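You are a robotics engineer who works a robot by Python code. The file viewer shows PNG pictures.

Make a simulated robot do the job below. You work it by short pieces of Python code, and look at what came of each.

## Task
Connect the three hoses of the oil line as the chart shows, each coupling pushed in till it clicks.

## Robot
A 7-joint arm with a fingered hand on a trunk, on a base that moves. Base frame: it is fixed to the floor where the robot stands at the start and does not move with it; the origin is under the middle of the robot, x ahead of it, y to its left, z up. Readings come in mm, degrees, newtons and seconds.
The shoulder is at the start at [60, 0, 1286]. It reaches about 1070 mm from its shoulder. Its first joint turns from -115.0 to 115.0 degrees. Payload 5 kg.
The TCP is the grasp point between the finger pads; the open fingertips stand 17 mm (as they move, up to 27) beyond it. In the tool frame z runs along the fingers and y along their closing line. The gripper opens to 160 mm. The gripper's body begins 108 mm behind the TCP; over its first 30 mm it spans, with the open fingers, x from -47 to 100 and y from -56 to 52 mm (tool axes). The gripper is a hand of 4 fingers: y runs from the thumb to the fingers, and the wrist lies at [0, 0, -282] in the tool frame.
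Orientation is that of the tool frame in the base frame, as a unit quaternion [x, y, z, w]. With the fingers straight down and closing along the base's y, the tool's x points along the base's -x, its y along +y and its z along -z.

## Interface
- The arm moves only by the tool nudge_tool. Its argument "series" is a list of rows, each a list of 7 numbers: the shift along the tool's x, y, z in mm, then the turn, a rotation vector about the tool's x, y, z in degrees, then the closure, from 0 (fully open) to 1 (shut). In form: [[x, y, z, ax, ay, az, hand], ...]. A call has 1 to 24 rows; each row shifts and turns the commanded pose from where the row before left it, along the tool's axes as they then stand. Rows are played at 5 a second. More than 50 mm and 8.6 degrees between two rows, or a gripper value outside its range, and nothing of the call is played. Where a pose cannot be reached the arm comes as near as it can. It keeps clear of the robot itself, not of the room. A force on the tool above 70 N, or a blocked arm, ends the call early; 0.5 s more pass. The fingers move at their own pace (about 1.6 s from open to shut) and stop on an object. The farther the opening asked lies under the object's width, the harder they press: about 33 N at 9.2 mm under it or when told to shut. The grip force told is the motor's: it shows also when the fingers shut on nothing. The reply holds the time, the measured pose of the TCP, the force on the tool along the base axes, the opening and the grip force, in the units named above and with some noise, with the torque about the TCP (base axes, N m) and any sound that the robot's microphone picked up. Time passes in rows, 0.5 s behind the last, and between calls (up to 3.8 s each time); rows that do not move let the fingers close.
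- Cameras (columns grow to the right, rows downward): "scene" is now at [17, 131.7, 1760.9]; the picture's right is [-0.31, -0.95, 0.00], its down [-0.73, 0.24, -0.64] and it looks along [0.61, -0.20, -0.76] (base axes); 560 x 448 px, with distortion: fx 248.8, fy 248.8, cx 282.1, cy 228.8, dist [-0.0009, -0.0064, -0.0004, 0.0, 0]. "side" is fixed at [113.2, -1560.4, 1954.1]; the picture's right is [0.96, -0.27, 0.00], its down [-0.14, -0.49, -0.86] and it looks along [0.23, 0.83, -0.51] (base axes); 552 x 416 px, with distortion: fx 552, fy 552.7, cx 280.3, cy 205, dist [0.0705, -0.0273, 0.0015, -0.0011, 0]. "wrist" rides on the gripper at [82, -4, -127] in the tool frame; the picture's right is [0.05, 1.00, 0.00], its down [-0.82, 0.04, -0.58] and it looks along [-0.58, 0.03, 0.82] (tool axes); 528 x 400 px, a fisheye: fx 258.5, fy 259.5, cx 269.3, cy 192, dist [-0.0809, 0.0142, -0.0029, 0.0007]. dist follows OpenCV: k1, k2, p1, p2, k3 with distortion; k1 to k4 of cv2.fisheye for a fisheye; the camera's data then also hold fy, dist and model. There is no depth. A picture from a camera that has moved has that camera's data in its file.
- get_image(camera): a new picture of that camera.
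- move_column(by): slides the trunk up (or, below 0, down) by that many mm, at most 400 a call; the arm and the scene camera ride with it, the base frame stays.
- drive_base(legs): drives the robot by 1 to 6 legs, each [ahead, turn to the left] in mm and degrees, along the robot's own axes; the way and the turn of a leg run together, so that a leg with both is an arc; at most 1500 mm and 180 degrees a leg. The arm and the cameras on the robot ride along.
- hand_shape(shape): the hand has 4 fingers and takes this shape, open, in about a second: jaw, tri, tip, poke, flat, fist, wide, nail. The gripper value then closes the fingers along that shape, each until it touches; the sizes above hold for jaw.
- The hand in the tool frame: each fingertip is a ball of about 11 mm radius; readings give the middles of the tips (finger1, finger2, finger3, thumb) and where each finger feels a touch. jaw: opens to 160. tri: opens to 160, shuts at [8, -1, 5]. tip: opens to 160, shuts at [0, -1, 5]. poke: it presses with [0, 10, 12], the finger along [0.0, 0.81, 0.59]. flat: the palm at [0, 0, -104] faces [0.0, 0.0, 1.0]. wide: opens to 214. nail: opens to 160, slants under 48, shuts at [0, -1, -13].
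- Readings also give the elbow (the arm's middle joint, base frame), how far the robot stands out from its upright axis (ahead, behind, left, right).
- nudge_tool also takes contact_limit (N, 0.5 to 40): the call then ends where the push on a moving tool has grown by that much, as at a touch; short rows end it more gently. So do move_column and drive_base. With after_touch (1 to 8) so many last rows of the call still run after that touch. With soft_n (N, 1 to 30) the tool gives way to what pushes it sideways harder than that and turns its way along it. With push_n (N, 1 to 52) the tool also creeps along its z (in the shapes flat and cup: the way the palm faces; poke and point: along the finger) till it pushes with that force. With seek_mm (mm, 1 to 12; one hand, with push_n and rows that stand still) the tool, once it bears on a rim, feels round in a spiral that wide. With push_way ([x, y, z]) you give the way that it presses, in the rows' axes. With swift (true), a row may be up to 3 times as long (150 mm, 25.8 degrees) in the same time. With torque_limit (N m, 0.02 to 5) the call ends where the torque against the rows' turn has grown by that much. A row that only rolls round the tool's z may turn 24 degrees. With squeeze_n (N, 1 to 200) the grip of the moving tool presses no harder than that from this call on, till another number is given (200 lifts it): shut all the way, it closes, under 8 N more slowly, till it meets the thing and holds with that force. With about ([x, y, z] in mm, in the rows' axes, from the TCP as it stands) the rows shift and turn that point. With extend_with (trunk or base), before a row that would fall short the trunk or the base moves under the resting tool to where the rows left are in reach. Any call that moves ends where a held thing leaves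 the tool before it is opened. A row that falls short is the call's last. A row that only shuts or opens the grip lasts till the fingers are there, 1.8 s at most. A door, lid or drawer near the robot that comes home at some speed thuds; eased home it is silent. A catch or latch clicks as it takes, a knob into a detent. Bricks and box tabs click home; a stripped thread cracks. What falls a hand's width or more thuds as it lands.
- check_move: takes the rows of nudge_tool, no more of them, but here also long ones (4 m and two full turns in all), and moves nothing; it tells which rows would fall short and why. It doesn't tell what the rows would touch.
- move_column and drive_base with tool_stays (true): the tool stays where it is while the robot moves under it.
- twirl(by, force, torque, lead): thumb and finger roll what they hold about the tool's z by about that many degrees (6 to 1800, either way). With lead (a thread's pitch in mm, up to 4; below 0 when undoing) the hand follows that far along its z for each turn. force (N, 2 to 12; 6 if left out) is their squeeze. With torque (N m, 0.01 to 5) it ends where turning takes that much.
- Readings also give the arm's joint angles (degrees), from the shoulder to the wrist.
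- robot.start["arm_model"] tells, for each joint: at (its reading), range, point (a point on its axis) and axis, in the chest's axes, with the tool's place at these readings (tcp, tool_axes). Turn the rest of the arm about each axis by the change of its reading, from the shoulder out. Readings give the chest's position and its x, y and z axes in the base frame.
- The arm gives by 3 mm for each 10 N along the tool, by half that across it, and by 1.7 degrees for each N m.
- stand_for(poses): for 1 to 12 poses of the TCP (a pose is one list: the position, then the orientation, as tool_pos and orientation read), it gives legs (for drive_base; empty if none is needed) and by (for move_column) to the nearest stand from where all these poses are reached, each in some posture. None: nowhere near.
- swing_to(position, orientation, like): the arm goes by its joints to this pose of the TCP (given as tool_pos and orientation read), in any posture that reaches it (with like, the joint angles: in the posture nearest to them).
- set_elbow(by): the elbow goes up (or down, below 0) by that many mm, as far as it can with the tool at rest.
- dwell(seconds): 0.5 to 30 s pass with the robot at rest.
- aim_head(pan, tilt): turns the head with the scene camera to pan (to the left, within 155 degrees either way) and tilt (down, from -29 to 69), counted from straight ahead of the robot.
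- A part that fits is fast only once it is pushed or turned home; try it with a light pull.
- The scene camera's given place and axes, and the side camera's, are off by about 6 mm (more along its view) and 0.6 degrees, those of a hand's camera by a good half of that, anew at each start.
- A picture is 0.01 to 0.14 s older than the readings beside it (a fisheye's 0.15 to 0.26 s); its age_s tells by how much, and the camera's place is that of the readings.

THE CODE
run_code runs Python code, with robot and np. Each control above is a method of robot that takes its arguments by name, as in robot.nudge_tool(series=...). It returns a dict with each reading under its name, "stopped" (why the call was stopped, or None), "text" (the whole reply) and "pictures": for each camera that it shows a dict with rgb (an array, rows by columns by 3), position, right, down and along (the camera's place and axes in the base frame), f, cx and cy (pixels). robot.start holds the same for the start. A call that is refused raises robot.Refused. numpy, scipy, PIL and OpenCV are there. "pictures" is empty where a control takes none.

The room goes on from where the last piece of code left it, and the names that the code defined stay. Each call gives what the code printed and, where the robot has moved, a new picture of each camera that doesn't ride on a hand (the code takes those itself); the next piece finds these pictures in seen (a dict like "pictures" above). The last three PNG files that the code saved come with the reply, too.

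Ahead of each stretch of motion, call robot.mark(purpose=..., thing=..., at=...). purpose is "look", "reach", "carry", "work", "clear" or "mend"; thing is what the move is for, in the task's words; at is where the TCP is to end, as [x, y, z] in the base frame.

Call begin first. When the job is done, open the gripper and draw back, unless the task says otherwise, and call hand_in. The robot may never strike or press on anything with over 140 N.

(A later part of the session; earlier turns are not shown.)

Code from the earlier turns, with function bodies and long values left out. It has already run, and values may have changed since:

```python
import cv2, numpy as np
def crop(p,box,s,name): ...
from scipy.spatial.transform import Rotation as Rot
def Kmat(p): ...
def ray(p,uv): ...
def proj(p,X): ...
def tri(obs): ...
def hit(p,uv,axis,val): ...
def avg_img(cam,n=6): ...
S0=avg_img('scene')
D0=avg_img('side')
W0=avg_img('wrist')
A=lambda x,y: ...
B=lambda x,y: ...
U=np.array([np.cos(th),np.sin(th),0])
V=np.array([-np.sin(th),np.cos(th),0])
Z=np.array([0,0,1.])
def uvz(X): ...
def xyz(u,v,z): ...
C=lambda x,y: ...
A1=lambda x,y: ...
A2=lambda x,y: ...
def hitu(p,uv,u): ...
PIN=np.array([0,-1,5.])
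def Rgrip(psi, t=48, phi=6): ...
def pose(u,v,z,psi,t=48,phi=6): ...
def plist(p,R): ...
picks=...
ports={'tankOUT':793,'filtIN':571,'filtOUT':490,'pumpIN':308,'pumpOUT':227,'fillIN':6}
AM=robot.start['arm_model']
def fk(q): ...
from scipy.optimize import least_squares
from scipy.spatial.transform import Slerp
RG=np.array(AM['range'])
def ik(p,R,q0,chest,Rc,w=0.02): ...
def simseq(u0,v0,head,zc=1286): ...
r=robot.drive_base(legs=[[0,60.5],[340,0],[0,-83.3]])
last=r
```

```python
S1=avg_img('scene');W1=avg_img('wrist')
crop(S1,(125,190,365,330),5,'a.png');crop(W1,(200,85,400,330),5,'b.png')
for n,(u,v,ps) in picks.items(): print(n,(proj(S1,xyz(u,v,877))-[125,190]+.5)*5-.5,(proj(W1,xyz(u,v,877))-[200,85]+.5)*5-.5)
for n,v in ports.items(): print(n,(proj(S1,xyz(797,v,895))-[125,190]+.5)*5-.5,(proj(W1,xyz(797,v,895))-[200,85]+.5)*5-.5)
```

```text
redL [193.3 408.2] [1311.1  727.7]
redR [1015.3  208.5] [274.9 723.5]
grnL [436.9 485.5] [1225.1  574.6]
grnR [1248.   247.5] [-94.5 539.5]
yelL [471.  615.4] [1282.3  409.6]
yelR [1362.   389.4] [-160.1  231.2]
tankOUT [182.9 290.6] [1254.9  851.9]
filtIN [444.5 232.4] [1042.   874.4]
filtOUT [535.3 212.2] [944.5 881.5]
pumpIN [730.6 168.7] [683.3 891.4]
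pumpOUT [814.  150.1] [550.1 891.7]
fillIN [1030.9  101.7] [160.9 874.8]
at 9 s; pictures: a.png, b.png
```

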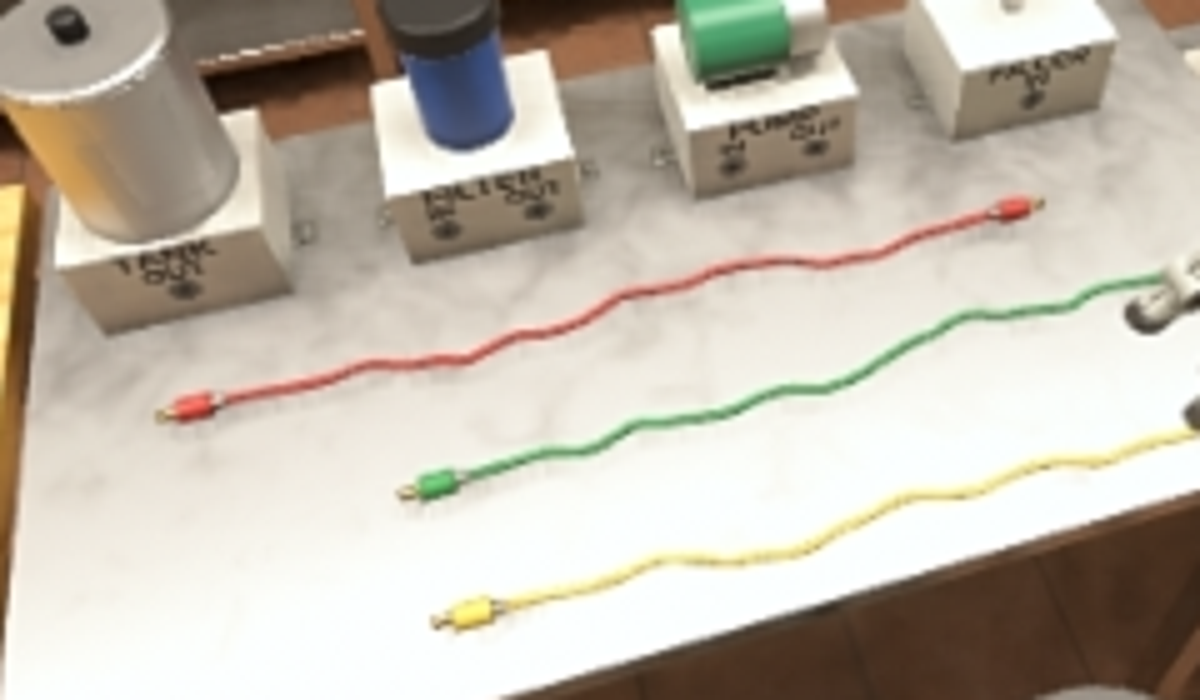

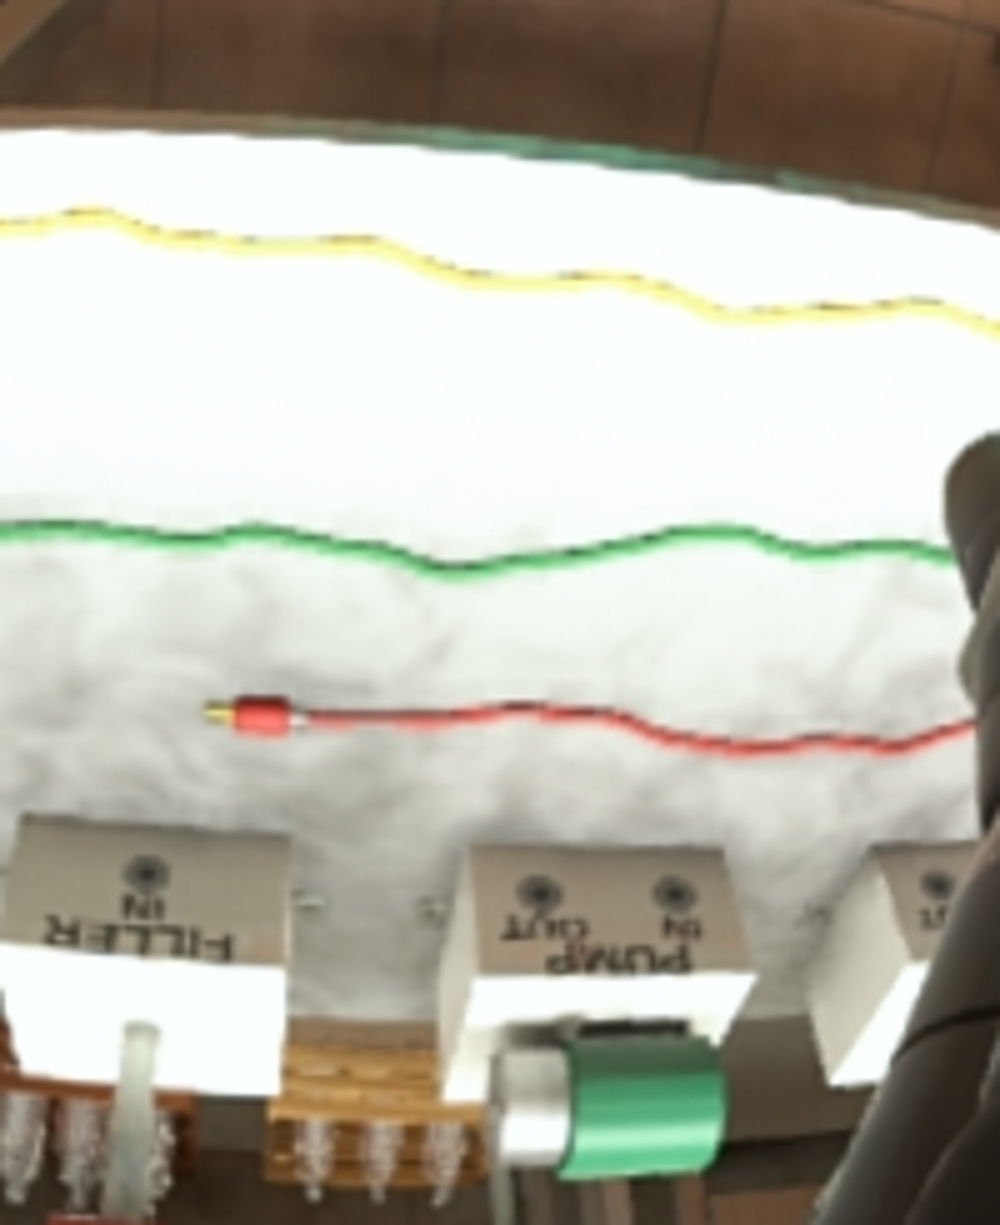

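```python
def Rgrip(psi,t=48,phi=6,flip=False):
    p=np.radians(psi);a=np.cos(p)*U+np.sin(p)*V;l=np.cross(Z,a);t=np.radians(t);s=-1 if flip else 1
    R=np.stack([s*(np.cos(t)*a+np.sin(t)*Z),-s*l,np.sin(t)*a-np.cos(t)*Z],1)
    return Rot.from_rotvec(-s*np.radians(phi)*a).as_matrix()@R
def pose(u,v,z,psi,t=48,phi=6,flip=False):
    R=Rgrip(psi,t,phi,flip);return xyz(u,v,z)-R@PIN,R
def cur(r=None):
    r=r or last
    return np.array(r['tool_pos'],float),Rot.from_quat(r['orientation']).as_matrix()
def rows_from(poses,grips,start=None):
    p,R=start or cur();rows=[]
    for (p2,R2),g in zip(poses,grips):
        rows.append([float(a) for a in R.T@(p2-p)]+[float(a) for a in np.degrees(Rot.from_matrix(R.T@R2).as_rotvec())]+[float(g)])
        p,R=p2,R2
    return rows
def path(way,step=42,astep=7.5,start=None,ease=True):
    """smooth path from the present pose through way=[(p,R),...] (corners rounded)"""
    p0,R0=start or cur()
    Ps=[p0]+[w[0] for w in way];Rs=[R0]+[w[1] for w in way]
    seg=[max(np.linalg.norm(Ps[i+1]-Ps[i])/step,np.degrees(Rot.from_matrix(Rs[i].T@Rs[i+1]).magnitude())/astep,1e-3) for i in range(len(way))]
    T=np.r_[0,np.cumsum(seg)];sl=Slerp(T,Rot.from_matrix(Rs))
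    n=int(np.ceil(T[-1]+(1.2 if ease and T[-1]>1.5 else 0)))
    wts=np.ones(n)
    if ease and n>2: wts[0]=wts[-1]=0.4
    ts=np.cumsum(wts)/wts.sum()*T[-1];out=[]
    Ps=np.array(Ps)
    for t_ in ts:
        h=min(0.9,t_,T[-1]-t_);tt=np.clip(np.linspace(t_-h,t_+h,7),0,T[-1])
        p=np.mean([[np.interp(x,T,Ps[:,k]) for k in range(3)] for x in tt],0)
        out.append((p,sl(tt).mean().as_matrix()))
    return out
def simpath(poses,r=None,show=True):
    r=r or last
    q=np.array(r['joint angles'],float);chest=np.array(r['chest position']);Rc=np.array(r['chest axes']).T
    for i,(p,R) in enumerate(poses):
        q,e=ik(p,R,q,chest,Rc)
        if show: print(i,uvz(p),q,round(e,1),uvz(Rc@fk(q)[2][3]+chest))
    return q
pre=pose(687,755,945,90,40,5,True)
pa=path([pre]);print(len(pa))
pb=path([pose(687,790,878,90,40,5,True),pose(680,785,920,80,40,5,True),pose(735,793,900,0,40,5,True),pose(782,793,895,0,40,5,True)],start=pre)
simpath(pa+pb)
print(robot.check_move(series=rows_from(pa,[0]*len(pa))[:24])['text'])
```

```text
21
0 [ 321.5   90.3 1222.6] [   6.6  -11.   -39.9  129.4  -26.4   69.8 -153.4] 0.0 [  50.6  323.9 1671.2]
1 [ 340.3  124.4 1208.5] [   4.4  -11.1  -37.9  132.1  -22.7   67.  -153.7] 0.0 [  51.6  323.2 1671.2]
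2 [ 359.2  158.5 1194.3] [   1.8  -10.5  -36.3  134.3  -18.4   63.9 -154.5] 0.0 [  57.3  322.  1671.8]
3 [ 378.   192.6 1180.2] [  -1.2   -9.2  -35.   136.1  -13.3   60.5 -155.9] 0.0 [  67.8  321.  1672.7]
4 [ 396.8  226.7 1166.1] [  -4.6   -7.2  -34.1  137.3   -7.5   57.  -158.2] 0.0 [  83.3  321.4 1673.5]
5 [ 415.6  260.8 1152. ] [  -7.8   -4.4  -33.   138.    -0.8   53.6 -161.6] 0.0 [ 103.4  324.2 1673.9]
6 [ 434.4  294.9 1137.9] [ -10.2   -1.   -31.3  138.1    6.7   50.6 -166.2] 0.0 [ 127.3  330.2 1673. ]
7 [ 453.2  329.  1123.8] [ -11.1    2.8  -28.1  137.6   14.5   48.2 -171.6] 0.0 [ 153.5  338.3 1670.3]
8 [ 472.   363.1 1109.7] [  19.9    6.4    8.1  136.4   17.5   44.1 -172. ] 0.1 [ 176.   324.1 1665.7]
9 [ 490.8  397.2 1095.6] [  27.4   11.1   20.7  134.6   19.4   39.9 -172. ] 0.0 [ 202.4  308.6 1658.1]
10 [ 509.6  431.3 1081.5] [  29.2   16.5   27.3  132.2   19.9   35.9 -171.6] 0.0 [ 231.9  293.7 1646.6]
11 [ 528.4  465.4 1067.4] [  30.5   22.6   33.3  129.1   17.6   32.1 -169.3] 0.0 [ 263.8  276.2 1630. ]
12 [ 547.2  499.5 1053.3] [  30.2   29.1   37.5  125.4   13.2   29.  -166.2] 0.0 [ 296.9  261.5 1608.4]
13 [ 566.   533.6 1039.2] [  28.6   35.5   40.1  121.2    7.9   27.  -163.3] 0.0 [ 329.7  252.9 1583. ]
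14 [ 584.8  567.7 1025.1] [  26.3   41.7   41.7  116.3    2.3   26.2 -161.2] 0.0 [ 361.   250.2 1554.7]
15 [ 603.6  601.8 1011. ] [  23.8   47.9   43.1  110.8   -3.4   26.6 -159.9] 0.0 [ 389.9  252.2 1523.7]
16 [622.4 635.9 996.9] [  21.3   54.1   44.6  104.6   -9.2   28.  -159.6] 0.0 [ 416.   258.1 1489.9]
17 [641.2 670.  982.8] [  18.7   60.4   46.5   97.7  -15.1   30.5 -160.2] 0.0 [ 439.   267.4 1453.1]
18 [660.  704.1 968.7] [  16.    66.9   48.8   89.8  -21.1   34.2 -162. ] 0.0 [ 458.4  280.6 1413.2]
19 [678.8 738.1 954.5] [  12.9   73.8   51.7   80.8  -27.2   39.1 -165.1] 0.0 [ 473.5  298.7 1370.2]
20 [686.3 751.8 948.9] [  12.    77.3   54.3   76.8  -31.8   41.8 -165.6] 0.0 [ 478.4  304.8 1348.3]
21 [686.3 759.1 934.8] [  11.6   79.9   55.7   75.4  -35.5   41.8 -163.8] 0.0 [ 481.1  307.8 1331.2]
22 [685.9 775.7 905. ] [   9.6   84.1   56.4   72.4  -38.8   40.4 -161.7] 0.0 [ 484.5  321.3 1303.8]
23 [683.3 783.3 902. ] [   9.5   83.6   55.9   75.   -40.    35.4 -154.5] 0.0 [ 484.3  321.8 1306.9]
24 [681.6 783.1 916.3] [   9.7   78.9   53.3   81.1  -38.7   26.8 -142.7] 0.0 [ 481.4  319.6 1336.6]
25 [683.9 783.1 922. ] [   7.8   74.2   48.6   85.5  -35.5   17.8 -131.3] 0.0 [ 477.   331.  1365.6]
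26 [688.6 784.1 920.2] [   3.7   70.    42.2   88.3  -30.3    9.  -121.3] 0.0 [ 471.1  355.4 1390.4]
27 [693.3 785.1 918.4] [  -2.    66.    34.8   90.4  -22.9    1.2 -112.9] 0.0 [ 461.4  388.1 1413.6]
28 [698.  786.2 916.7] [  -8.7   62.7   27.1   91.9  -14.    -5.1 -106.3] 0.0 [ 448.3  424.9 1431.5]
29 [702.6 787.2 914.9] [ -15.9   60.6   19.6   92.7   -4.5   -9.7 -101.2] 0.0 [ 432.3  462.4 1443.3]
30 [707.3 788.3 913.1] [-23.4  59.4  12.1  92.7   5.2 -12.4 -97. ] 0.0 [ 413.7  499.6 1449.5]
31 [712.  789.3 911.4] [-31.3  59.1   4.5  92.   15.  -13.4 -93.5] 0.0 [ 392.2  536.8 1450.6]
32 [716.7 790.3 909.6] [-39.6  59.8  -4.   90.6  24.6 -12.3 -90.4] 0.0 [ 366.6  574.6 1446.1]
33 [721.4 791.4 907.8] [-48.8  61.9 -14.1  88.3  33.8  -8.8 -86.9] 0.0 [ 335.1  614.1 1434. ]
34 [726.1 792.4 906. ] [-58.7  66.1 -26.5  85.2  40.9  -2.  -81.3] 0.0 [ 296.4  654.8 1409.8]
35 [737.2 793.3 903.8] [-65.4  72.  -37.5  80.7  43.2   6.7 -74.3] 0.0 [ 268.5  682.3 1375.3]
36 [763.  793.7 900.6] [-65.7  77.1 -43.1  74.1  42.5  13.3 -70.4] 0.0 [ 271.9  687.3 1344.3]
37 [778.8 793.7 898.9] [-64.1  78.6 -43.9  70.7  41.8  15.2 -70.4] 0.0 [ 282.6  683.3 1333.9]
every row is in reach
fingertips at the last pose, as now bent (base frame): [[801.0, 446.0, 950.0], [844.0, 465.0, 952.0], [822.0, 487.0, 989.0], [1012.0, 393.0, 939.0]]
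at 9 s; pictures: scene, side
```

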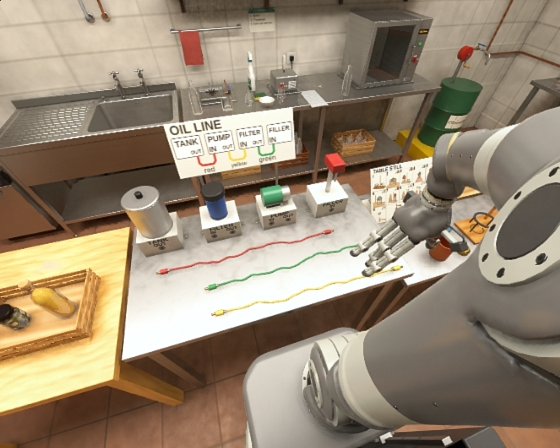

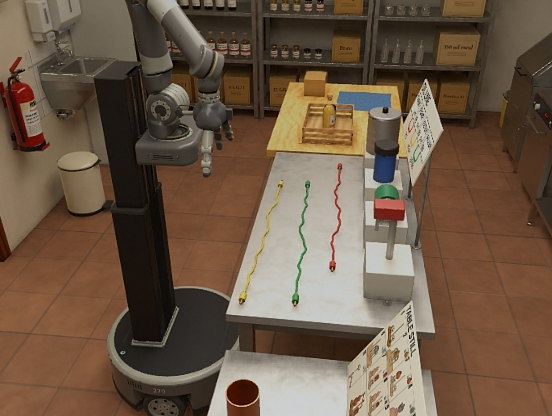

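```python
LOG=[]
def go(poses,grip,**kw):
    global last
    n=len(poses)
    g=list(grip) if hasattr(grip,'__len__') else [grip]*n
    rows=rows_from(poses,g)
    for i in range(0,n,24):
        r=robot.nudge_tool(series=rows[i:i+24],**kw);last=r;LOG.append(r)
        if r['stopped']: break
    return r
def rep(r=None):
    r=r or last;p,R=cur(r)
    print('t',r['t'],'stopped',r['stopped'],'| pinch',uvz(p+R@PIN),'F(uvz)',uvz(r['contact_force']),'w',r['width'],'gf',r['grip_force'])
    print('  tips',r['fingertips'],'q',r['joint angles'])
    known=('t:','tool_pos','orientation','contact_force','width','grip_force','shape','fingertips','joint angles','elbow','trunk travel','robot x','stands out','chest ','head pan')
    for l in r['text'].split('\n'):
        if not l.startswith(known): print('  ',l)
def wshot(n=4):
    w=avg_img('wrist',n);w['tool']=cur();w['r']=last;return w
def mk(purpose,thing,p): robot.mark(purpose=purpose,thing=thing,at=[round(float(a),1) for a in p])
mid=pose(600,600,1000,50,32,4,True)
pa=path([mid]);print(len(pa));simpath(pa+path([pre],start=mid))
print(robot.check_move(series=rows_from(pa,[0]*len(pa))[:24])['text'])
```

```text
17
0 [ 321.2   89.9 1222.5] [   6.8  -11.2  -39.7  129.6  -26.5   69.5 -152.6] 0.0 [  49.   324.4 1671. ]
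1 [ 339.2  122.9 1208.4] [   5.3  -12.   -37.   132.8  -23.2   65.8 -151. ] 0.0 [  45.8  324.8 1670.6]
2 [ 357.1  155.9 1194.2] [   3.4  -12.   -34.6  135.7  -19.2   61.8 -149.8] 0.0 [  47.   324.5 1670.7]
3 [ 375.1  189.  1180. ] [   1.1  -11.4  -32.5  138.1  -14.6   57.4 -149. ] 0.0 [  52.6  323.7 1671.4]
4 [ 393.   222.  1165.8] [  -1.7  -10.2  -30.7  140.    -9.3   52.7 -148.8] 0.0 [  62.8  323.  1672.4]
5 [ 411.   255.  1151.7] [  -5.    -8.2  -29.3  141.4   -3.2   47.8 -149.5] 0.0 [  77.6  323.4 1673.4]
6 [ 429.   288.  1137.5] [  -8.3   -5.6  -28.1  142.4    3.9   42.9 -151.4] 0.0 [  96.8  326.1 1674. ]
7 [ 446.9  321.  1123.3] [ -11.3   -2.3  -26.5  142.7   12.4   38.3 -155.1] 0.0 [ 119.6  332.  1673.6]
8 [ 464.9  354.1 1109.2] [ -12.9    1.4  -23.7  142.5   22.3   34.2 -160.6] 0.0 [ 144.8  340.7 1671.5]
9 [ 482.8  387.1 1095. ] [ -12.5    5.4  -18.9  141.6   32.7   30.7 -167.4] 0.0 [ 171.   350.  1667.3]
10 [ 500.8  420.1 1080.8] [  -2.     9.2   -3.7  140.2   40.6   26.3 -172. ] 0.0 [ 197.6  348.1 1661.2]
11 [ 518.7  453.1 1066.7] [  13.1   14.1   16.4  138.2   43.5   19.8 -172. ] 0.0 [ 227.   329.  1651.7]
12 [ 536.7  486.1 1052.5] [  19.8   20.1   27.9  135.7   44.1   13.3 -170.7] 0.0 [ 259.6  309.7 1636.9]
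13 [ 554.7  519.2 1038.3] [  22.3   26.6   34.6  132.7   39.8    7.3 -165.8] 0.0 [ 293.8  293.2 1616.8]
14 [ 572.6  552.2 1024.1] [  20.9   32.6   37.   129.2   34.7    3.  -161.3] 0.0 [ 326.   288.1 1594.5]
15 [ 590.6  585.2 1010. ] [  18.2   38.    37.5  125.1   29.8    0.1 -157.8] 0.0 [ 355.1  291.2 1571.2]
16 [ 597.8  598.4 1004.3] [  17.    40.    37.5  123.4   25.9   -0.7 -154.6] 0.0 [ 365.8  294.1 1561.7]
17 [ 603.9  609.  1000.5] [  16.6   41.9   37.6  121.1   20.9    1.1 -153.3] 0.0 [ 374.9  293.6 1552.5]
18 [619.1 635.4 990.9] [  15.7   47.    38.3  114.9   12.8    6.2 -154.8] 0.0 [ 397.2  292.6 1526.8]
19 [634.4 661.9 981.4] [  15.    52.4   39.7  108.     4.6   12.1 -156.7] 0.0 [ 418.7  292.3 1497.3]
20 [649.7 688.3 971.8] [  14.1   58.4   41.8  100.2   -3.7   19.  -159.3] 0.0 [ 438.9  293.7 1463.2]
21 [665.  714.8 962.3] [  13.    64.9   44.7   91.4  -12.1   27.1 -162.8] 0.0 [ 457.1  298.4 1424.2]
22 [680.2 741.2 952.7] [  11.2   72.    48.4   81.4  -20.5   36.5 -167.7] 0.0 [ 472.2  309.1 1380.4]
23 [686.3 751.8 948.9] [  10.8   75.7   51.6   76.8  -26.6   41.1 -168.6] 0.0 [ 477.5  312.1 1357.3]
every row is in reach
fingertips at the last pose, as now bent (base frame): [[700.0, 413.0, 1008.0], [746.0, 401.0, 1005.0], [746.0, 435.0, 1039.0], [828.0, 238.0, 995.0]]
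at 9 s; pictures: scene, side
```

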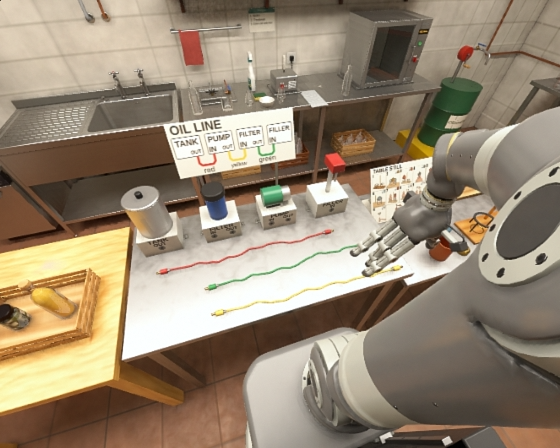

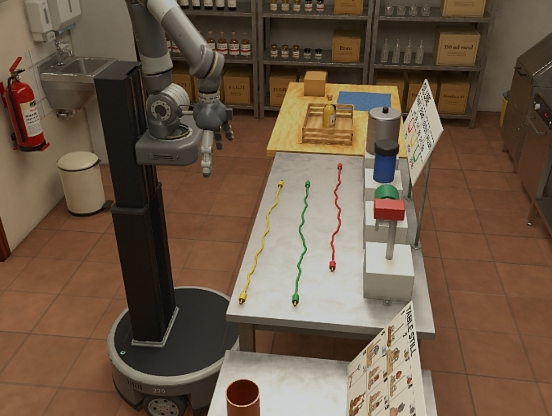

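```python
def scan(p,R,r=None,j3s=(-60,-30,0,30,60,80)):
    r=r or last;chest=np.array(r['chest position']);Rc=np.array(r['chest axes']).T
    pl=Rc.T@(p-chest);Rl=Rc.T@R;rng=np.random.default_rng(0)
    for j3 in j3s:
        sols=[]
        for k in range(8):
            def f(x):
                q=np.r_[x[:2],j3,x[2:]];a,b,_=fk(q);return np.r_[a-pl,300*Rot.from_matrix(b@Rl.T).as_rotvec()]
            x0=np.r_[0,60,90,rng.uniform(-150,150,3)]
            s=least_squares(f,x0,method='lm')
            q=(np.r_[s.x[:2],j3,s.x[2:]]+180)%360-180
            if s.cost<1 and q[1]>-18 and q[3]>0 and not any(np.abs(q-o).max()<2 for o in sols): sols.append(q)
        for q in sols: print('  ',q,uvz(Rc@fk(q)[2][3]+chest))
print('pick');scan(*pose(687,790,878,90,40,5,True))
print('port');scan(*pose(775,793,895,0,40,5,True))
```

```text
pick
   [-52.8  89.3 -60.   68.8 -35.  -95.3   5.9] [ 351.9  638.2 1270.8]
   [-52.8  89.3 -60.   68.8  87.5  95.3 128.4] [ 351.9  638.2 1270.8]
   [-39.2  75.7 -30.   68.8  69.4  72.  132.7] [ 401.5  578.4 1348.2]
   [-39.2  75.7 -30.   68.8 -70.6 -72.   -7.3] [ 401.5  578.4 1348.2]
   [-22.   71.2   0.   68.8  47.1  52.4 144.3] [ 445.2  494.3 1372.7]
   [ -22.    71.2    0.    68.8 -105.3  -52.4   -8.1] [ 445.2  494.2 1372.7]
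   [ -4.8  75.7  30.   68.8   9.8  39.3 168.2] [ 475.9  404.6 1348.1]
   [  -4.7   75.7   30.    68.8 -150.   -39.3    8.4] [ 475.9  404.5 1348.1]
   [   8.9   89.3   60.    68.8  -46.4   42.4 -160. ] [ 484.9  327.5 1270.7]
   [  8.9  89.3  60.   68.8 155.5 -42.4  42. ] [ 484.9  327.5 1270.6]
   [ 13.7 102.5  80.   68.8 128.7 -55.2  58.7] [ 472.5  301.9 1195.2]
   [  13.7  102.5   80.    68.8  -80.6   55.2 -150.5] [ 472.5  301.9 1195.2]
port
   [-71.9  87.  -60.   72.2  71.7  26.  -91. ] [ 242.1  705.8 1286.4]
   [-71.9  87.  -60.   72.2 -95.  -26.  102.1] [ 242.   705.8 1286.4]
   [-57.6  72.9 -30.   72.2 174.1 -11.  159.2] [ 310.   659.9 1367. ]
   [-57.7  72.9 -30.   72.2 -11.4  11.  -26.2] [ 309.9  660.  1367. ]
   [-39.8  68.3   0.   72.2 -84.7  25.8  16.7] [ 379.   590.5 1391.9]
   [ -39.8   68.3    0.    72.1  108.4  -25.8 -150.3] [ 379.   590.5 1391.9]
   [ -21.9   72.9   30.    72.1   89.7  -45.9 -145. ] [ 438.2  512.6 1366.9]
   [ -21.9   72.9   30.    72.2 -114.2   45.9   11.1] [ 438.2  512.5 1366.9]
   [  -7.7   87.    60.    72.1   75.3  -67.6 -148.5] [ 474.1  439.  1286.3]
   [  -7.7   87.    60.    72.2 -141.7   67.6   -5.5] [ 474.1  439.  1286.2]
   [  -2.6  100.9   80.    72.1   64.4  -81.3 -154.5] [ 471.8  409.4 1205.5]
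   [  -2.6  100.9   80.    72.2 -162.1   81.3  -21. ] [ 471.8  409.4 1205.4]
at 9 s; pictures: none, as the robot has not moved
```

```python
mid=pose(590,600,1010,65,30,4,True)
way=[mid,pre,pose(687,790,878,90,40,5,True),pose(680,785,920,80,40,5,True),pose(700,790,915,40,40,5,True),pose(735,793,900,0,40,5,True),pose(782,793,895,0,40,5,True)]
print(robot.check_move(series=rows_from(way,[0.6]*len(way)))['text'])
pa=path([mid]);print(len(pa));simpath(pa)
print(robot.check_move(series=rows_from(pa,[0.6]*len(pa)))['text'])
```

```text
every row is in reach
fingertips at the last pose, as now bent (base frame): [[1047.0, 553.0, 901.0], [1067.0, 510.0, 902.0], [1088.0, 532.0, 939.0], [994.0, 342.0, 889.0]]
17
0 [ 321.    89.9 1222.8] [   6.8  -11.2  -39.7  129.5  -26.6   69.7 -153.1] 0.0 [  49.3  324.2 1671. ]
1 [ 338.3  122.9 1209.3] [   5.   -11.8  -37.4  132.5  -23.4   66.5 -152.6] 0.0 [  46.8  324.2 1670.7]
2 [ 355.7  155.9 1195.7] [   2.8  -11.8  -35.3  135.1  -19.6   63.1 -152.6] 0.0 [  48.7  323.5 1670.9]
3 [ 373.   188.9 1182.2] [   0.2  -11.1  -33.6  137.3  -15.1   59.3 -152.9] 0.0 [  55.1  322.4 1671.6]
4 [ 390.4  221.9 1168.7] [  -2.9   -9.7  -32.2  138.9  -10.    55.3 -153.9] 0.0 [  66.   321.6 1672.6]
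5 [ 407.8  254.9 1155.1] [  -6.4   -7.7  -31.2  140.1   -4.2   51.2 -155.8] 0.0 [  81.5  322.3 1673.5]
6 [ 425.1  287.9 1141.6] [  -9.7   -4.9  -30.2  140.7    2.6   47.2 -158.9] 0.0 [ 101.2  325.6 1674. ]
7 [ 442.5  320.9 1128.1] [ -12.4   -1.6  -28.6  140.8   10.4   43.6 -163.3] 0.0 [ 124.3  332.2 1673.3]
8 [ 459.8  353.9 1114.5] [ -13.6    2.1  -25.6  140.3   18.9   40.5 -169. ] 0.0 [ 149.4  341.3 1670.9]
9 [ 477.2  386.8 1101. ] [   4.9    5.6   -2.4  139.2   24.5   36.7 -172. ] 0.1 [ 173.8  338.4 1666.7]
10 [ 494.6  419.8 1087.5] [  18.6   10.    16.3  137.5   26.7   31.8 -172. ] 0.0 [ 200.1  324.3 1659.9]
11 [ 511.9  452.8 1073.9] [  22.    15.1   24.3  135.3   27.9   27.3 -172. ] 0.0 [ 229.3  312.1 1649.7]
12 [ 529.3  485.8 1060.4] [  24.4   20.9   31.2  132.5   25.7   22.7 -169.5] 0.0 [ 260.9  296.9 1634.9]
13 [ 546.6  518.8 1046.9] [  24.5   27.    35.4  129.1   21.1   18.9 -165.7] 0.0 [ 293.3  285.4 1615.8]
14 [ 564.   551.8 1033.3] [  22.8   32.7   37.4  125.3   15.7   16.2 -162.1] 0.0 [ 324.6  280.6 1594. ]
15 [ 581.4  584.8 1019.8] [  20.4   38.2   38.4  120.9   10.2   14.7 -159.4] 0.0 [ 353.9  281.6 1570.3]
16 [ 588.3  598.  1014.4] [  19.8   40.6   39.3  119.     5.9   14.3 -156.6] 0.0 [ 365.5  280.9 1559.3]
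every row is in reach
fingertips at the last pose, as now bent (base frame): [[671.0, 391.0, 1019.0], [718.0, 391.0, 1015.0], [711.0, 424.0, 1049.0], [840.0, 255.0, 1005.0]]
at 9 s; pictures: scene, side
```

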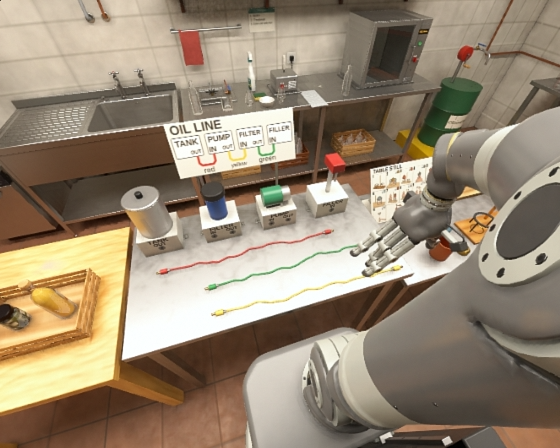

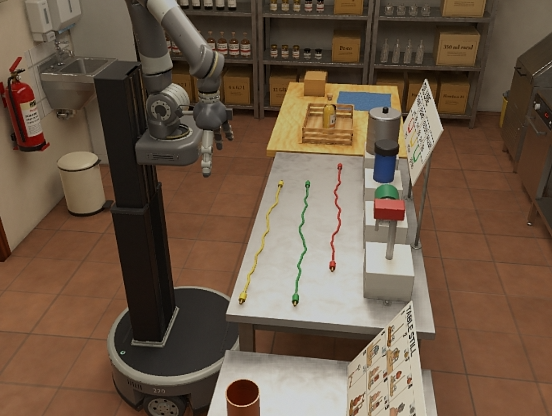

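```python
mk('reach','red hose, left coupling',pose(687,790,878,90,40,5,True)[0])
go(pa,np.linspace(0.05,0.62,len(pa)));rep()
W2=wshot();crop(W2,(0,0,528,400),2,'a.png')
```

```text
t 13.9 stopped None | pinch [ 594.5  599.  1010.6] F(uvz) [-0.   0.1 -0.1] w 61.0 gf 0.2
  tips [[29.7, 119.5, -10.1], [0.4, 39.3, 5.1], [-30.0, 118.7, -9.7], [0.0, -44.9, 4.6]] q [20.2, 40.9, 39.7, 118.6, 3.2, 14.5, -154.3]
   wrist_torque: [0.02, 0.01, -0.03]
   joints allow a turn about the tool's z of: [360.0, -70.0]
at 14 s; pictures: scene, side, a.png
```

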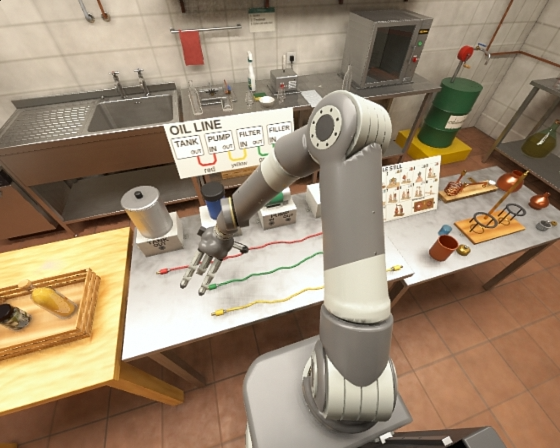

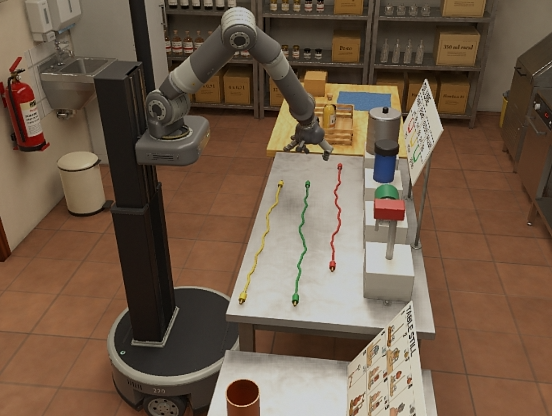

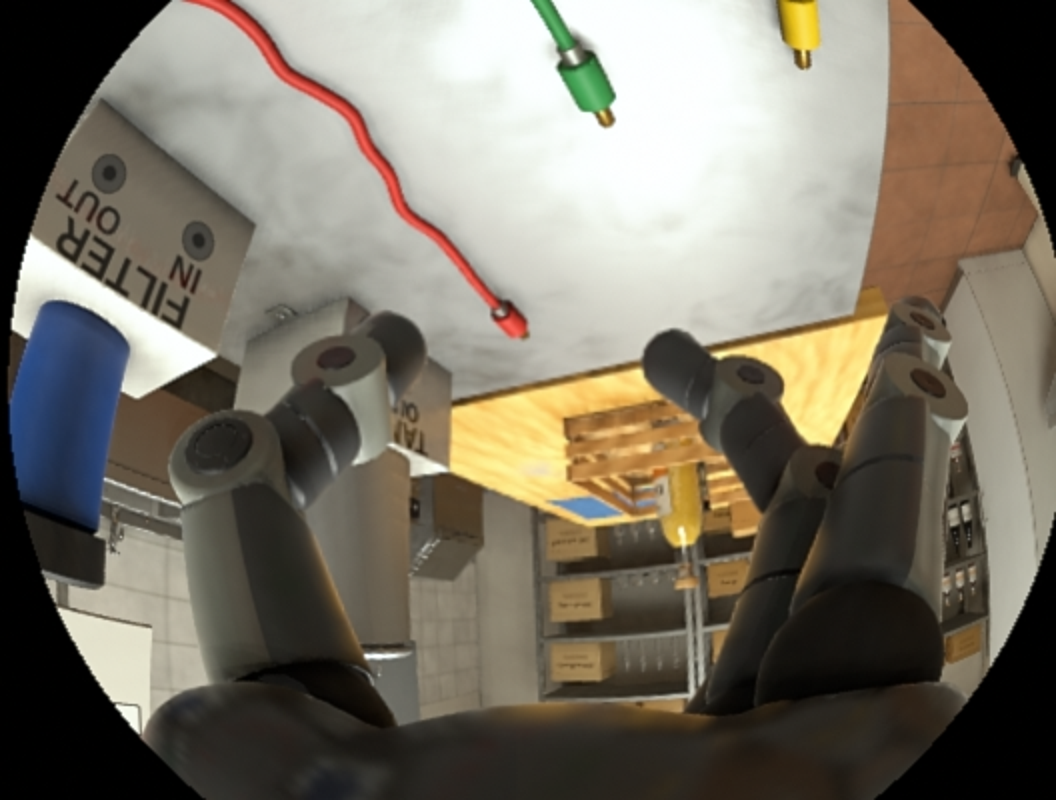

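```python
def hit_tool(w,uv,axis,val):
    p,R=w['tool'];o=R.T@(w['position']-p);d=R.T@ray(w,uv);t=(val-o[axis])/d[axis];return o+t*d
for n,uv,x in [('thumb tip',(393,343),0),('thumb DIP',(337,358),11),('thumb PIP',(220,444),13),('f2 tip',(676,364),0),('f2 DIP',(750,375),11),('f2 PIP',(826,470),13),('f1 DIP',(923,318),41),('f1 PIP',(927,381),43)]:
    print(n,hit_tool(W2,C(*uv),0,x))
p,R=W2['tool'];print(R.T@(W2['position']-p),np.round(R.T@W2['right'],4).tolist(),np.round(R.T@W2['along'],4).tolist())
crop(W2,(250,0,430,80),6,'a.png');crop(W2,(20,50,280,190),4,'b.png')
```

```text
thumb tip [  0.  -47.2   6.2]
thumb DIP [ 11.  -55.5 -20.3]
thumb PIP [ 13.  -72.3 -59.2]
f2 tip [ 0.  40.8  1.4]
f2 DIP [ 11.   55.9 -19.4]
f2 PIP [ 13.   61.9 -59. ]
f1 DIP [ 41.  101.9 -31.2]
f1 PIP [ 43.   71.6 -66.7]
[  81.7   -5.3 -128.5] [0.0523, 0.9986, 0.0028] [-0.5765, 0.0278, 0.8166]
at 14 s; pictures: a.png, b.png
```

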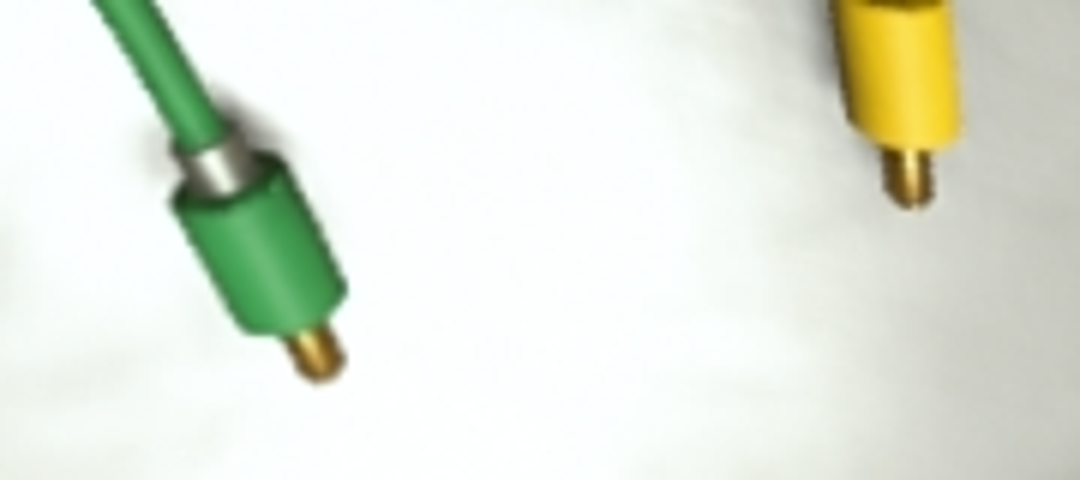

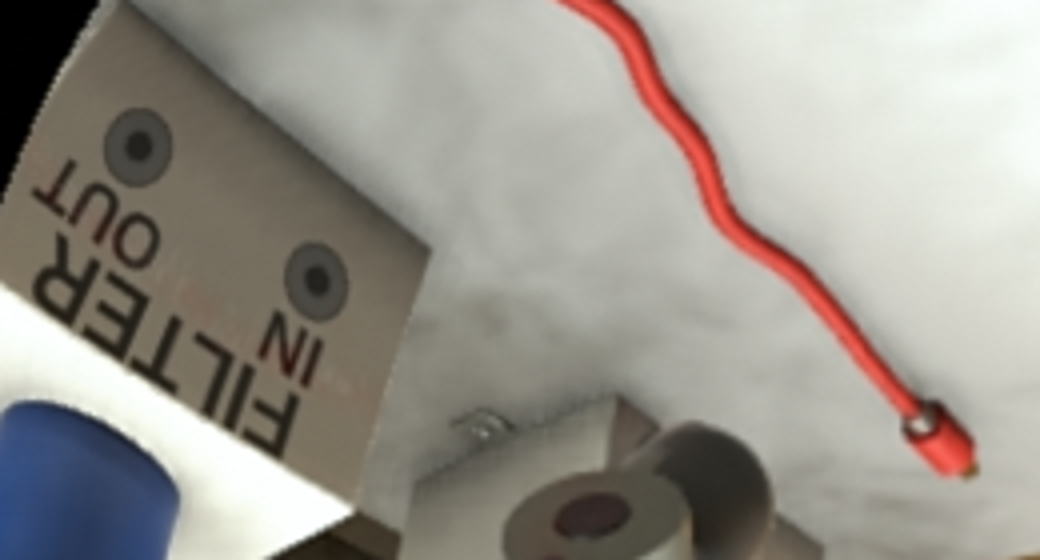

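```python
for w in (W0,W1):
    pass
def camR(w): return np.stack([w['right'],w['down'],w['along']],1)
p0=np.array([272.5,-273.1,1228.8]);R0=Rot.from_quat([0,1,0,0]).as_matrix()
CAM_R=R0.T@camR(W0);CAM_P=R0.T@(W0['position']-p0)
print(CAM_P,np.round(CAM_R,4).tolist())
pre=pose(688,768,925,90,40,5,True)
pa=path([pose(650,700,975,85,37,5,True),pre]);print(len(pa))
go(pa,np.linspace(0.62,0.70,len(pa)));rep()
W3=wshot();crop(W3,(0,0,528,400),2,'a.png')
p,R=cur();print(R.T@(W3['position']-p))
```

```text
[  82.3   -5.  -126. ] [[0.0516, -0.8154, -0.5766], [0.9987, 0.0422, 0.0297], [0.0001, -0.5773, 0.8165]]
7
t 15.8 stopped None | pinch [686.  768.2 925.3] F(uvz) [-0.6  0.2  0.4] w 47.8 gf 0.0
  tips [[29.8, 123.5, -13.9], [0.2, 34.0, 6.2], [-30.6, 123.6, -13.9], [0.0, -37.5, 4.8]] q [11.5, 81.6, 56.7, 74.7, -37.5, 41.7, -162.9]
   wrist_torque: [-0.03, -0.02, 0.01]
   joints allow a turn about the tool's z of: [360.0, -20.0]
[  82.    -4.1 -126.2]
at 16 s; pictures: scene, side, a.png
```

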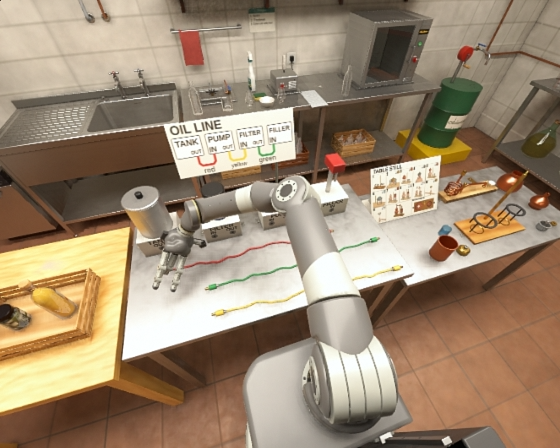

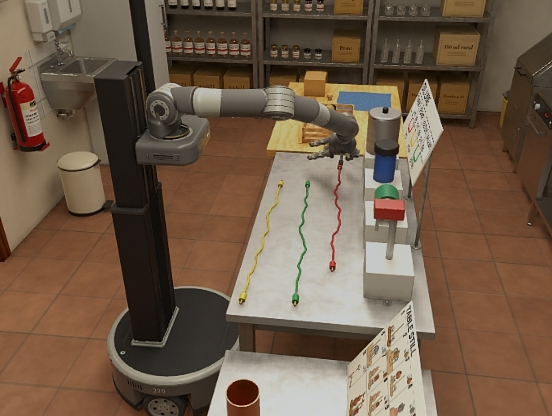

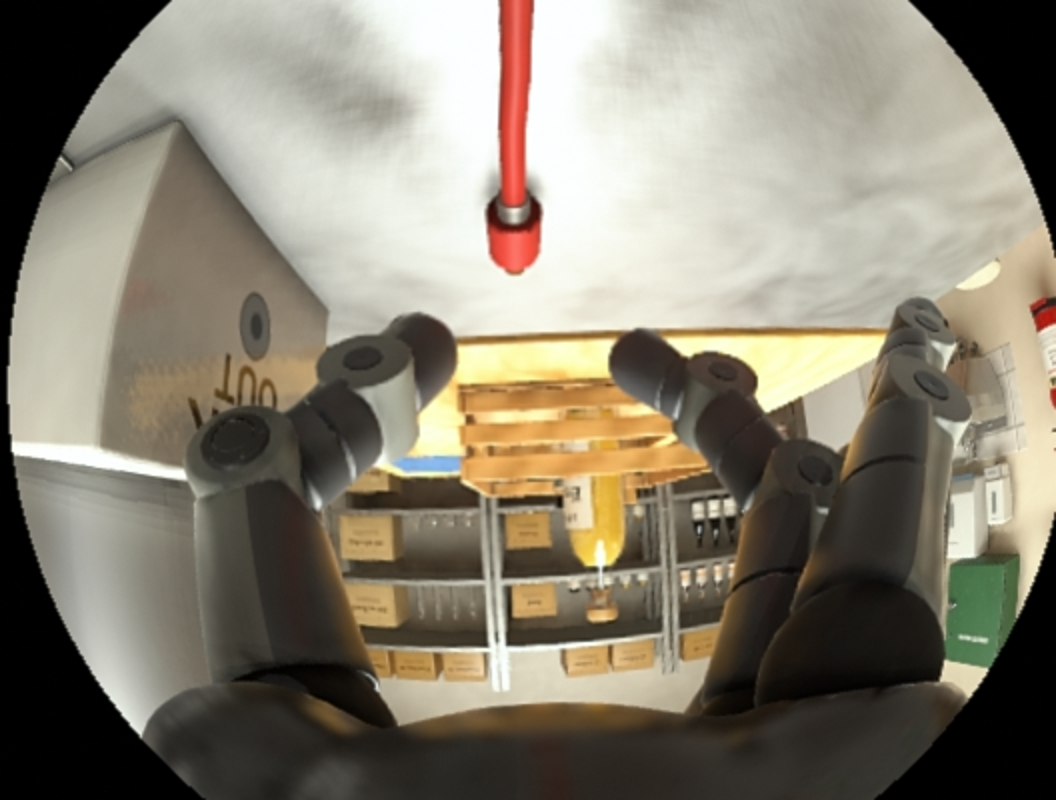

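```python
def cc(x0,y0,s): return lambda x,y:((x+.5)/s+x0-.5,(y+.5)/s+y0-.5)
s1=cc(125,190,5);w1=cc(200,85,5);w0=cc(200,85,6);w2a=cc(250,0,6);w2b=cc(20,50,4)
def blob(p,uv,rad):
    g=p['rgb'].astype(float).mean(2);u,v=uv
    for _ in range(4):
        x0,y0=int(round(u))-rad,int(round(v))-rad
        pt=g[y0:y0+2*rad+1,x0:x0+2*rad+1];yy,xx=np.mgrid[y0:y0+2*rad+1,x0:x0+2*rad+1]
        m=(xx-u)**2+(yy-v)**2<=rad**2
        lo=pt[m].min();hi=np.percentile(pt[m],70);w=np.clip((lo+0.7*(hi-lo))-pt,0,None)*m
        u,v=(w*xx).sum()/w.sum(),(w*yy).sum()/w.sum()
    return (u,v)
VIEWS={'S0':(S0,'scene'),'S1':(S1,'scene'),'D0':(D0,'side'),'W0':(W0,'wrist'),'W1':(W1,'wrist'),'W2':(W2,'wrist'),'W3':(W3,'wrist')}
OBS=[]
def ob(pt,view,uv,sig=0.5,rad=None):
    if rad: 
        b=blob(VIEWS[view][0],uv,rad)
        if np.hypot(*(np.array(b)-uv))>1: print('blob moved',pt,view,uv,b)
        else: uv=b
    OBS.append((pt,view,np.array(uv,float),sig))
for pt,l in {'tankOUT':[('S0',A1(280,252),2),('S1',s1(184,289),2),('W3',C(255,326),None)],
 'filtIN':[('S0',A1(717,276),2),('S1',s1(446,229),2),('W2',w2b(317,281),5)],
 'filtOUT':[('S0',A1(880,286),2),('S1',s1(538,210),2),('W1',w1(938,885),3),('W2',w2b(138,146),5)],
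 'pumpIN':[('S0',A2(201,311),2),('S1',s1(733,166),2),('W1',w1(674,891),3),('W0',w0(704,1152),3)],
 'pumpOUT':[('S0',A2(367,319),2),('S1',s1(816,147),2),('W1',w1(540,891),3)],
 'fillIN':[('S0',A2(828,345),2),('S1',s1(1033,99),2),('W1',w1(147,873),3),('W0',w0(298,1037),3)]}.items():
    for v,uv,rad in l: ob(pt,v,uv,0.35,rad)
for pt,l in {'redL':[('S0',A(181,695)),('S1',s1(194,407)),('D0',B(520,385)),('W2',w2b(940,442)),('W3',C(514,232))],
 'redR':[('S0',A(948,744)),('D0',B(490,778)),('W0',w0(520,890)),('S1',s1(1014,208)),('W1',w1(262,715))],
 'grnL':[('S0',A(323,817)),('D0',B(391,456)),('S1',s1(436,484)),('W2',w2a(260,245))],
 'grnR':[('S0',A(1159,851)),('D0',B(342,913)),('W0',w0(218,556))],
 'yelL':[('S0',A(292,928)),('D0',B(284,455)),('S1',s1(473,613))],
 'yelR':[('S0',A(1196,1021)),('D0',B(131,906)),('W0',w0(366,173))],
 'tankBR':[('W3',C(178,121)),('S0',A1(462,305)),('S1',s1(291,289)),('W2',w2b(617,398))],
 'tankBL':[('W3',C(329,311)),('S0',A1(155,288)),('S1',s1(107,333))],
 'filtBL':[('W2',w2b(430,249)),('S0',A1(662,323)),('S1',s1(411,262))],
 'filtTL':[('W2',w2b(354,511)),('S0',A1(612,181)),('S1',s1(384,196))],
 'fillBR':[('S0',A2(985,400)),('D0',B(617,910)),('W0',w0(146,926)),('W1',w1(23,815)),('S1',s1(1100,107))],
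 'fillBL':[('S0',A2(662,385)),('W0',w0(455,1022)),('W1',w1(291,838)),('S1',s1(953,139))],
 'tableFR':[('S0',A(1279,1075)),('D0',B(65,975)),('W0',C(477,166))]}.items():
    for v,uv in l: ob(pt,v,uv,0.7)
MOUNT={k:np.zeros(6) for k in ('scene','side','wrist')}
def corr(p,m):
    Rm=camR(p);q=dict(p);q['position']=p['position']+Rm@m[:3];R2=Rm@Rot.from_rotvec(np.radians(m[3:])).as_matrix()
    q['right'],q['down'],q['along']=R2.T;return q
TOBS=[]  # (point in camera-nominal frame, view, uv, sig)
def BA(show=True):
    global PT
    names=sorted({o[0] for o in OBS});vs=list(VIEWS)
    X0=[tri([(VIEWS[v][0],uv) for pt,v,uv,s in OBS if pt==n])[0] for n in names]
    def unpack(x):
        return {k:x[6*i:6*i+6] for i,k in enumerate(MOUNT)},{v:x[18+6*i:24+6*i] for i,v in enumerate(vs)},{n:x[18+6*len(vs)+3*i:][:3] for i,n in enumerate(names)}
    def f(x):
        M,E,Pn=unpack(x);res=[]
        for v in vs:
            p,k=VIEWS[v];q=corr(p,M[k]+E[v]);oo=[o for o in OBS if o[1]==v]
            if oo: res.append(((proj(q,[Pn[o[0]] for o in oo])-[o[2] for o in oo])/np.array([o[3] for o in oo])[:,None]).ravel())
        for X,v,uv,s in TOBS: res.append((proj(corr(VIEWS[v][0],M['wrist']),X)-uv)/s)
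        for k in M: res.append(M[k]/(np.r_[[2.2]*3,[.25]*3] if k=='wrist' else np.r_[[4]*3,[.45]*3]))
        for v in vs: res.append(E[v]/(np.r_[[1.5]*3,[.15]*3] if v in('S0','W0') else np.r_[[.4]*3,[.04]*3]))
        return np.concatenate(res)
    s=least_squares(f,np.r_[np.zeros(18+6*len(vs)),np.ravel(X0)],loss='soft_l1',f_scale=2,x_scale='jac',max_nfev=30)
    M,E,PT=unpack(s.x);MOUNT.update(M)
    if show:
        print('cost',s.cost,len(s.fun));print({k:np.round(m,2).tolist() for k,m in M.items()})
        for n in names: print(n,uvz(PT[n]),[(v,round(float(np.linalg.norm(proj(corr(VIEWS[v][0],M[VIEWS[v][1]]+E[v]),PT[n])-uv)),1)) for pt,v,uv,sg in OBS if pt==n])
BA()
crop(W3,(180,80,360,220),6,'a.png');crop(W3,(100,130,160,200),10,'b.png')
```

```text
cost 123.43553554027804 198
{'scene': [1.09, 1.38, 0.96, 0.14, 0.24, 0.07], 'side': [-1.03, -1.14, 1.18, -0.24, -0.21, 0.05], 'wrist': [0.17, 0.15, -0.52, -0.18, -0.01, -0.14]}
fillBL [788.4  79.2 871.4] [('S0', 0.5), ('W0', 0.7), ('W1', 0.2), ('S1', 0.7)]
fillBR [792.4 -77.4 867.9] [('S0', 0.7), ('D0', 0.5), ('W0', 0.7), ('W1', 0.4), ('S1', 0.3)]
fillIN [789.1   1.2 906.2] [('S0', 0.1), ('S1', 0.4), ('W1', 0.6), ('W0', 0.3)]
filtBL [800.2 602.4 858.8] [('W2', 0.1), ('S0', 0.1), ('S1', 0.5)]
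filtIN [790.1 560.7 905. ] [('S0', 0.1), ('S1', 0.2), ('W2', 0.1)]
filtOUT [792.2 481.4 904.3] [('S0', 0.3), ('S1', 0.2), ('W1', 0.2), ('W2', 0.2)]
filtTL [793.5 601.2 961.8] [('W2', 0.1), ('S0', 0.5), ('S1', 0.1)]
grnL [565.9 601.3 871.7] [('S0', 0.6), ('D0', 0.8), ('S1', 0.6), ('W2', 0.4)]
grnR [ 587.7 -119.1  876.5] [('S0', 0.5), ('D0', 0.2), ('W0', 0.3)]
pumpIN [856.  310.5 839.8] [('S0', 0.8), ('S1', 4.8), ('W1', 6.0), ('W0', 8.0)]
pumpOUT [793.6 220.9 902. ] [('S0', 0.1), ('S1', 0.0), ('W1', 0.1)]
redL [691.1 784.3 872.8] [('S0', 0.4), ('S1', 0.2), ('D0', 0.2), ('W2', 0.4), ('W3', 0.1)]
redR [689.2  60.6 876.9] [('S0', 0.3), ('D0', 0.3), ('W0', 0.5), ('S1', 0.3), ('W1', 0.5)]
tableFR [ 394.6 -196.5  864.1] [('S0', 0.6), ('D0', 0.2), ('W0', 0.2)]
tankBL [789.4 857.5 868.2] [('W3', 0.3), ('S0', 0.6), ('S1', 0.6)]
tankBR [793.4 704.5 865.3] [('W3', 0.1), ('S0', 0.8), ('S1', 0.8), ('W2', 0.3)]
tankOUT [790.2 781.1 904.7] [('S0', 0.1), ('S1', 0.1), ('W3', 0.0)]
yelL [454.  590.3 874.3] [('S0', 0.2), ('D0', 0.3), ('S1', 0.3)]
yelR [ 430.3 -132.1  878. ] [('S0', 0.6), ('D0', 0.2), ('W0', 0.2)]
at 16 s; pictures: a.png, b.png
```

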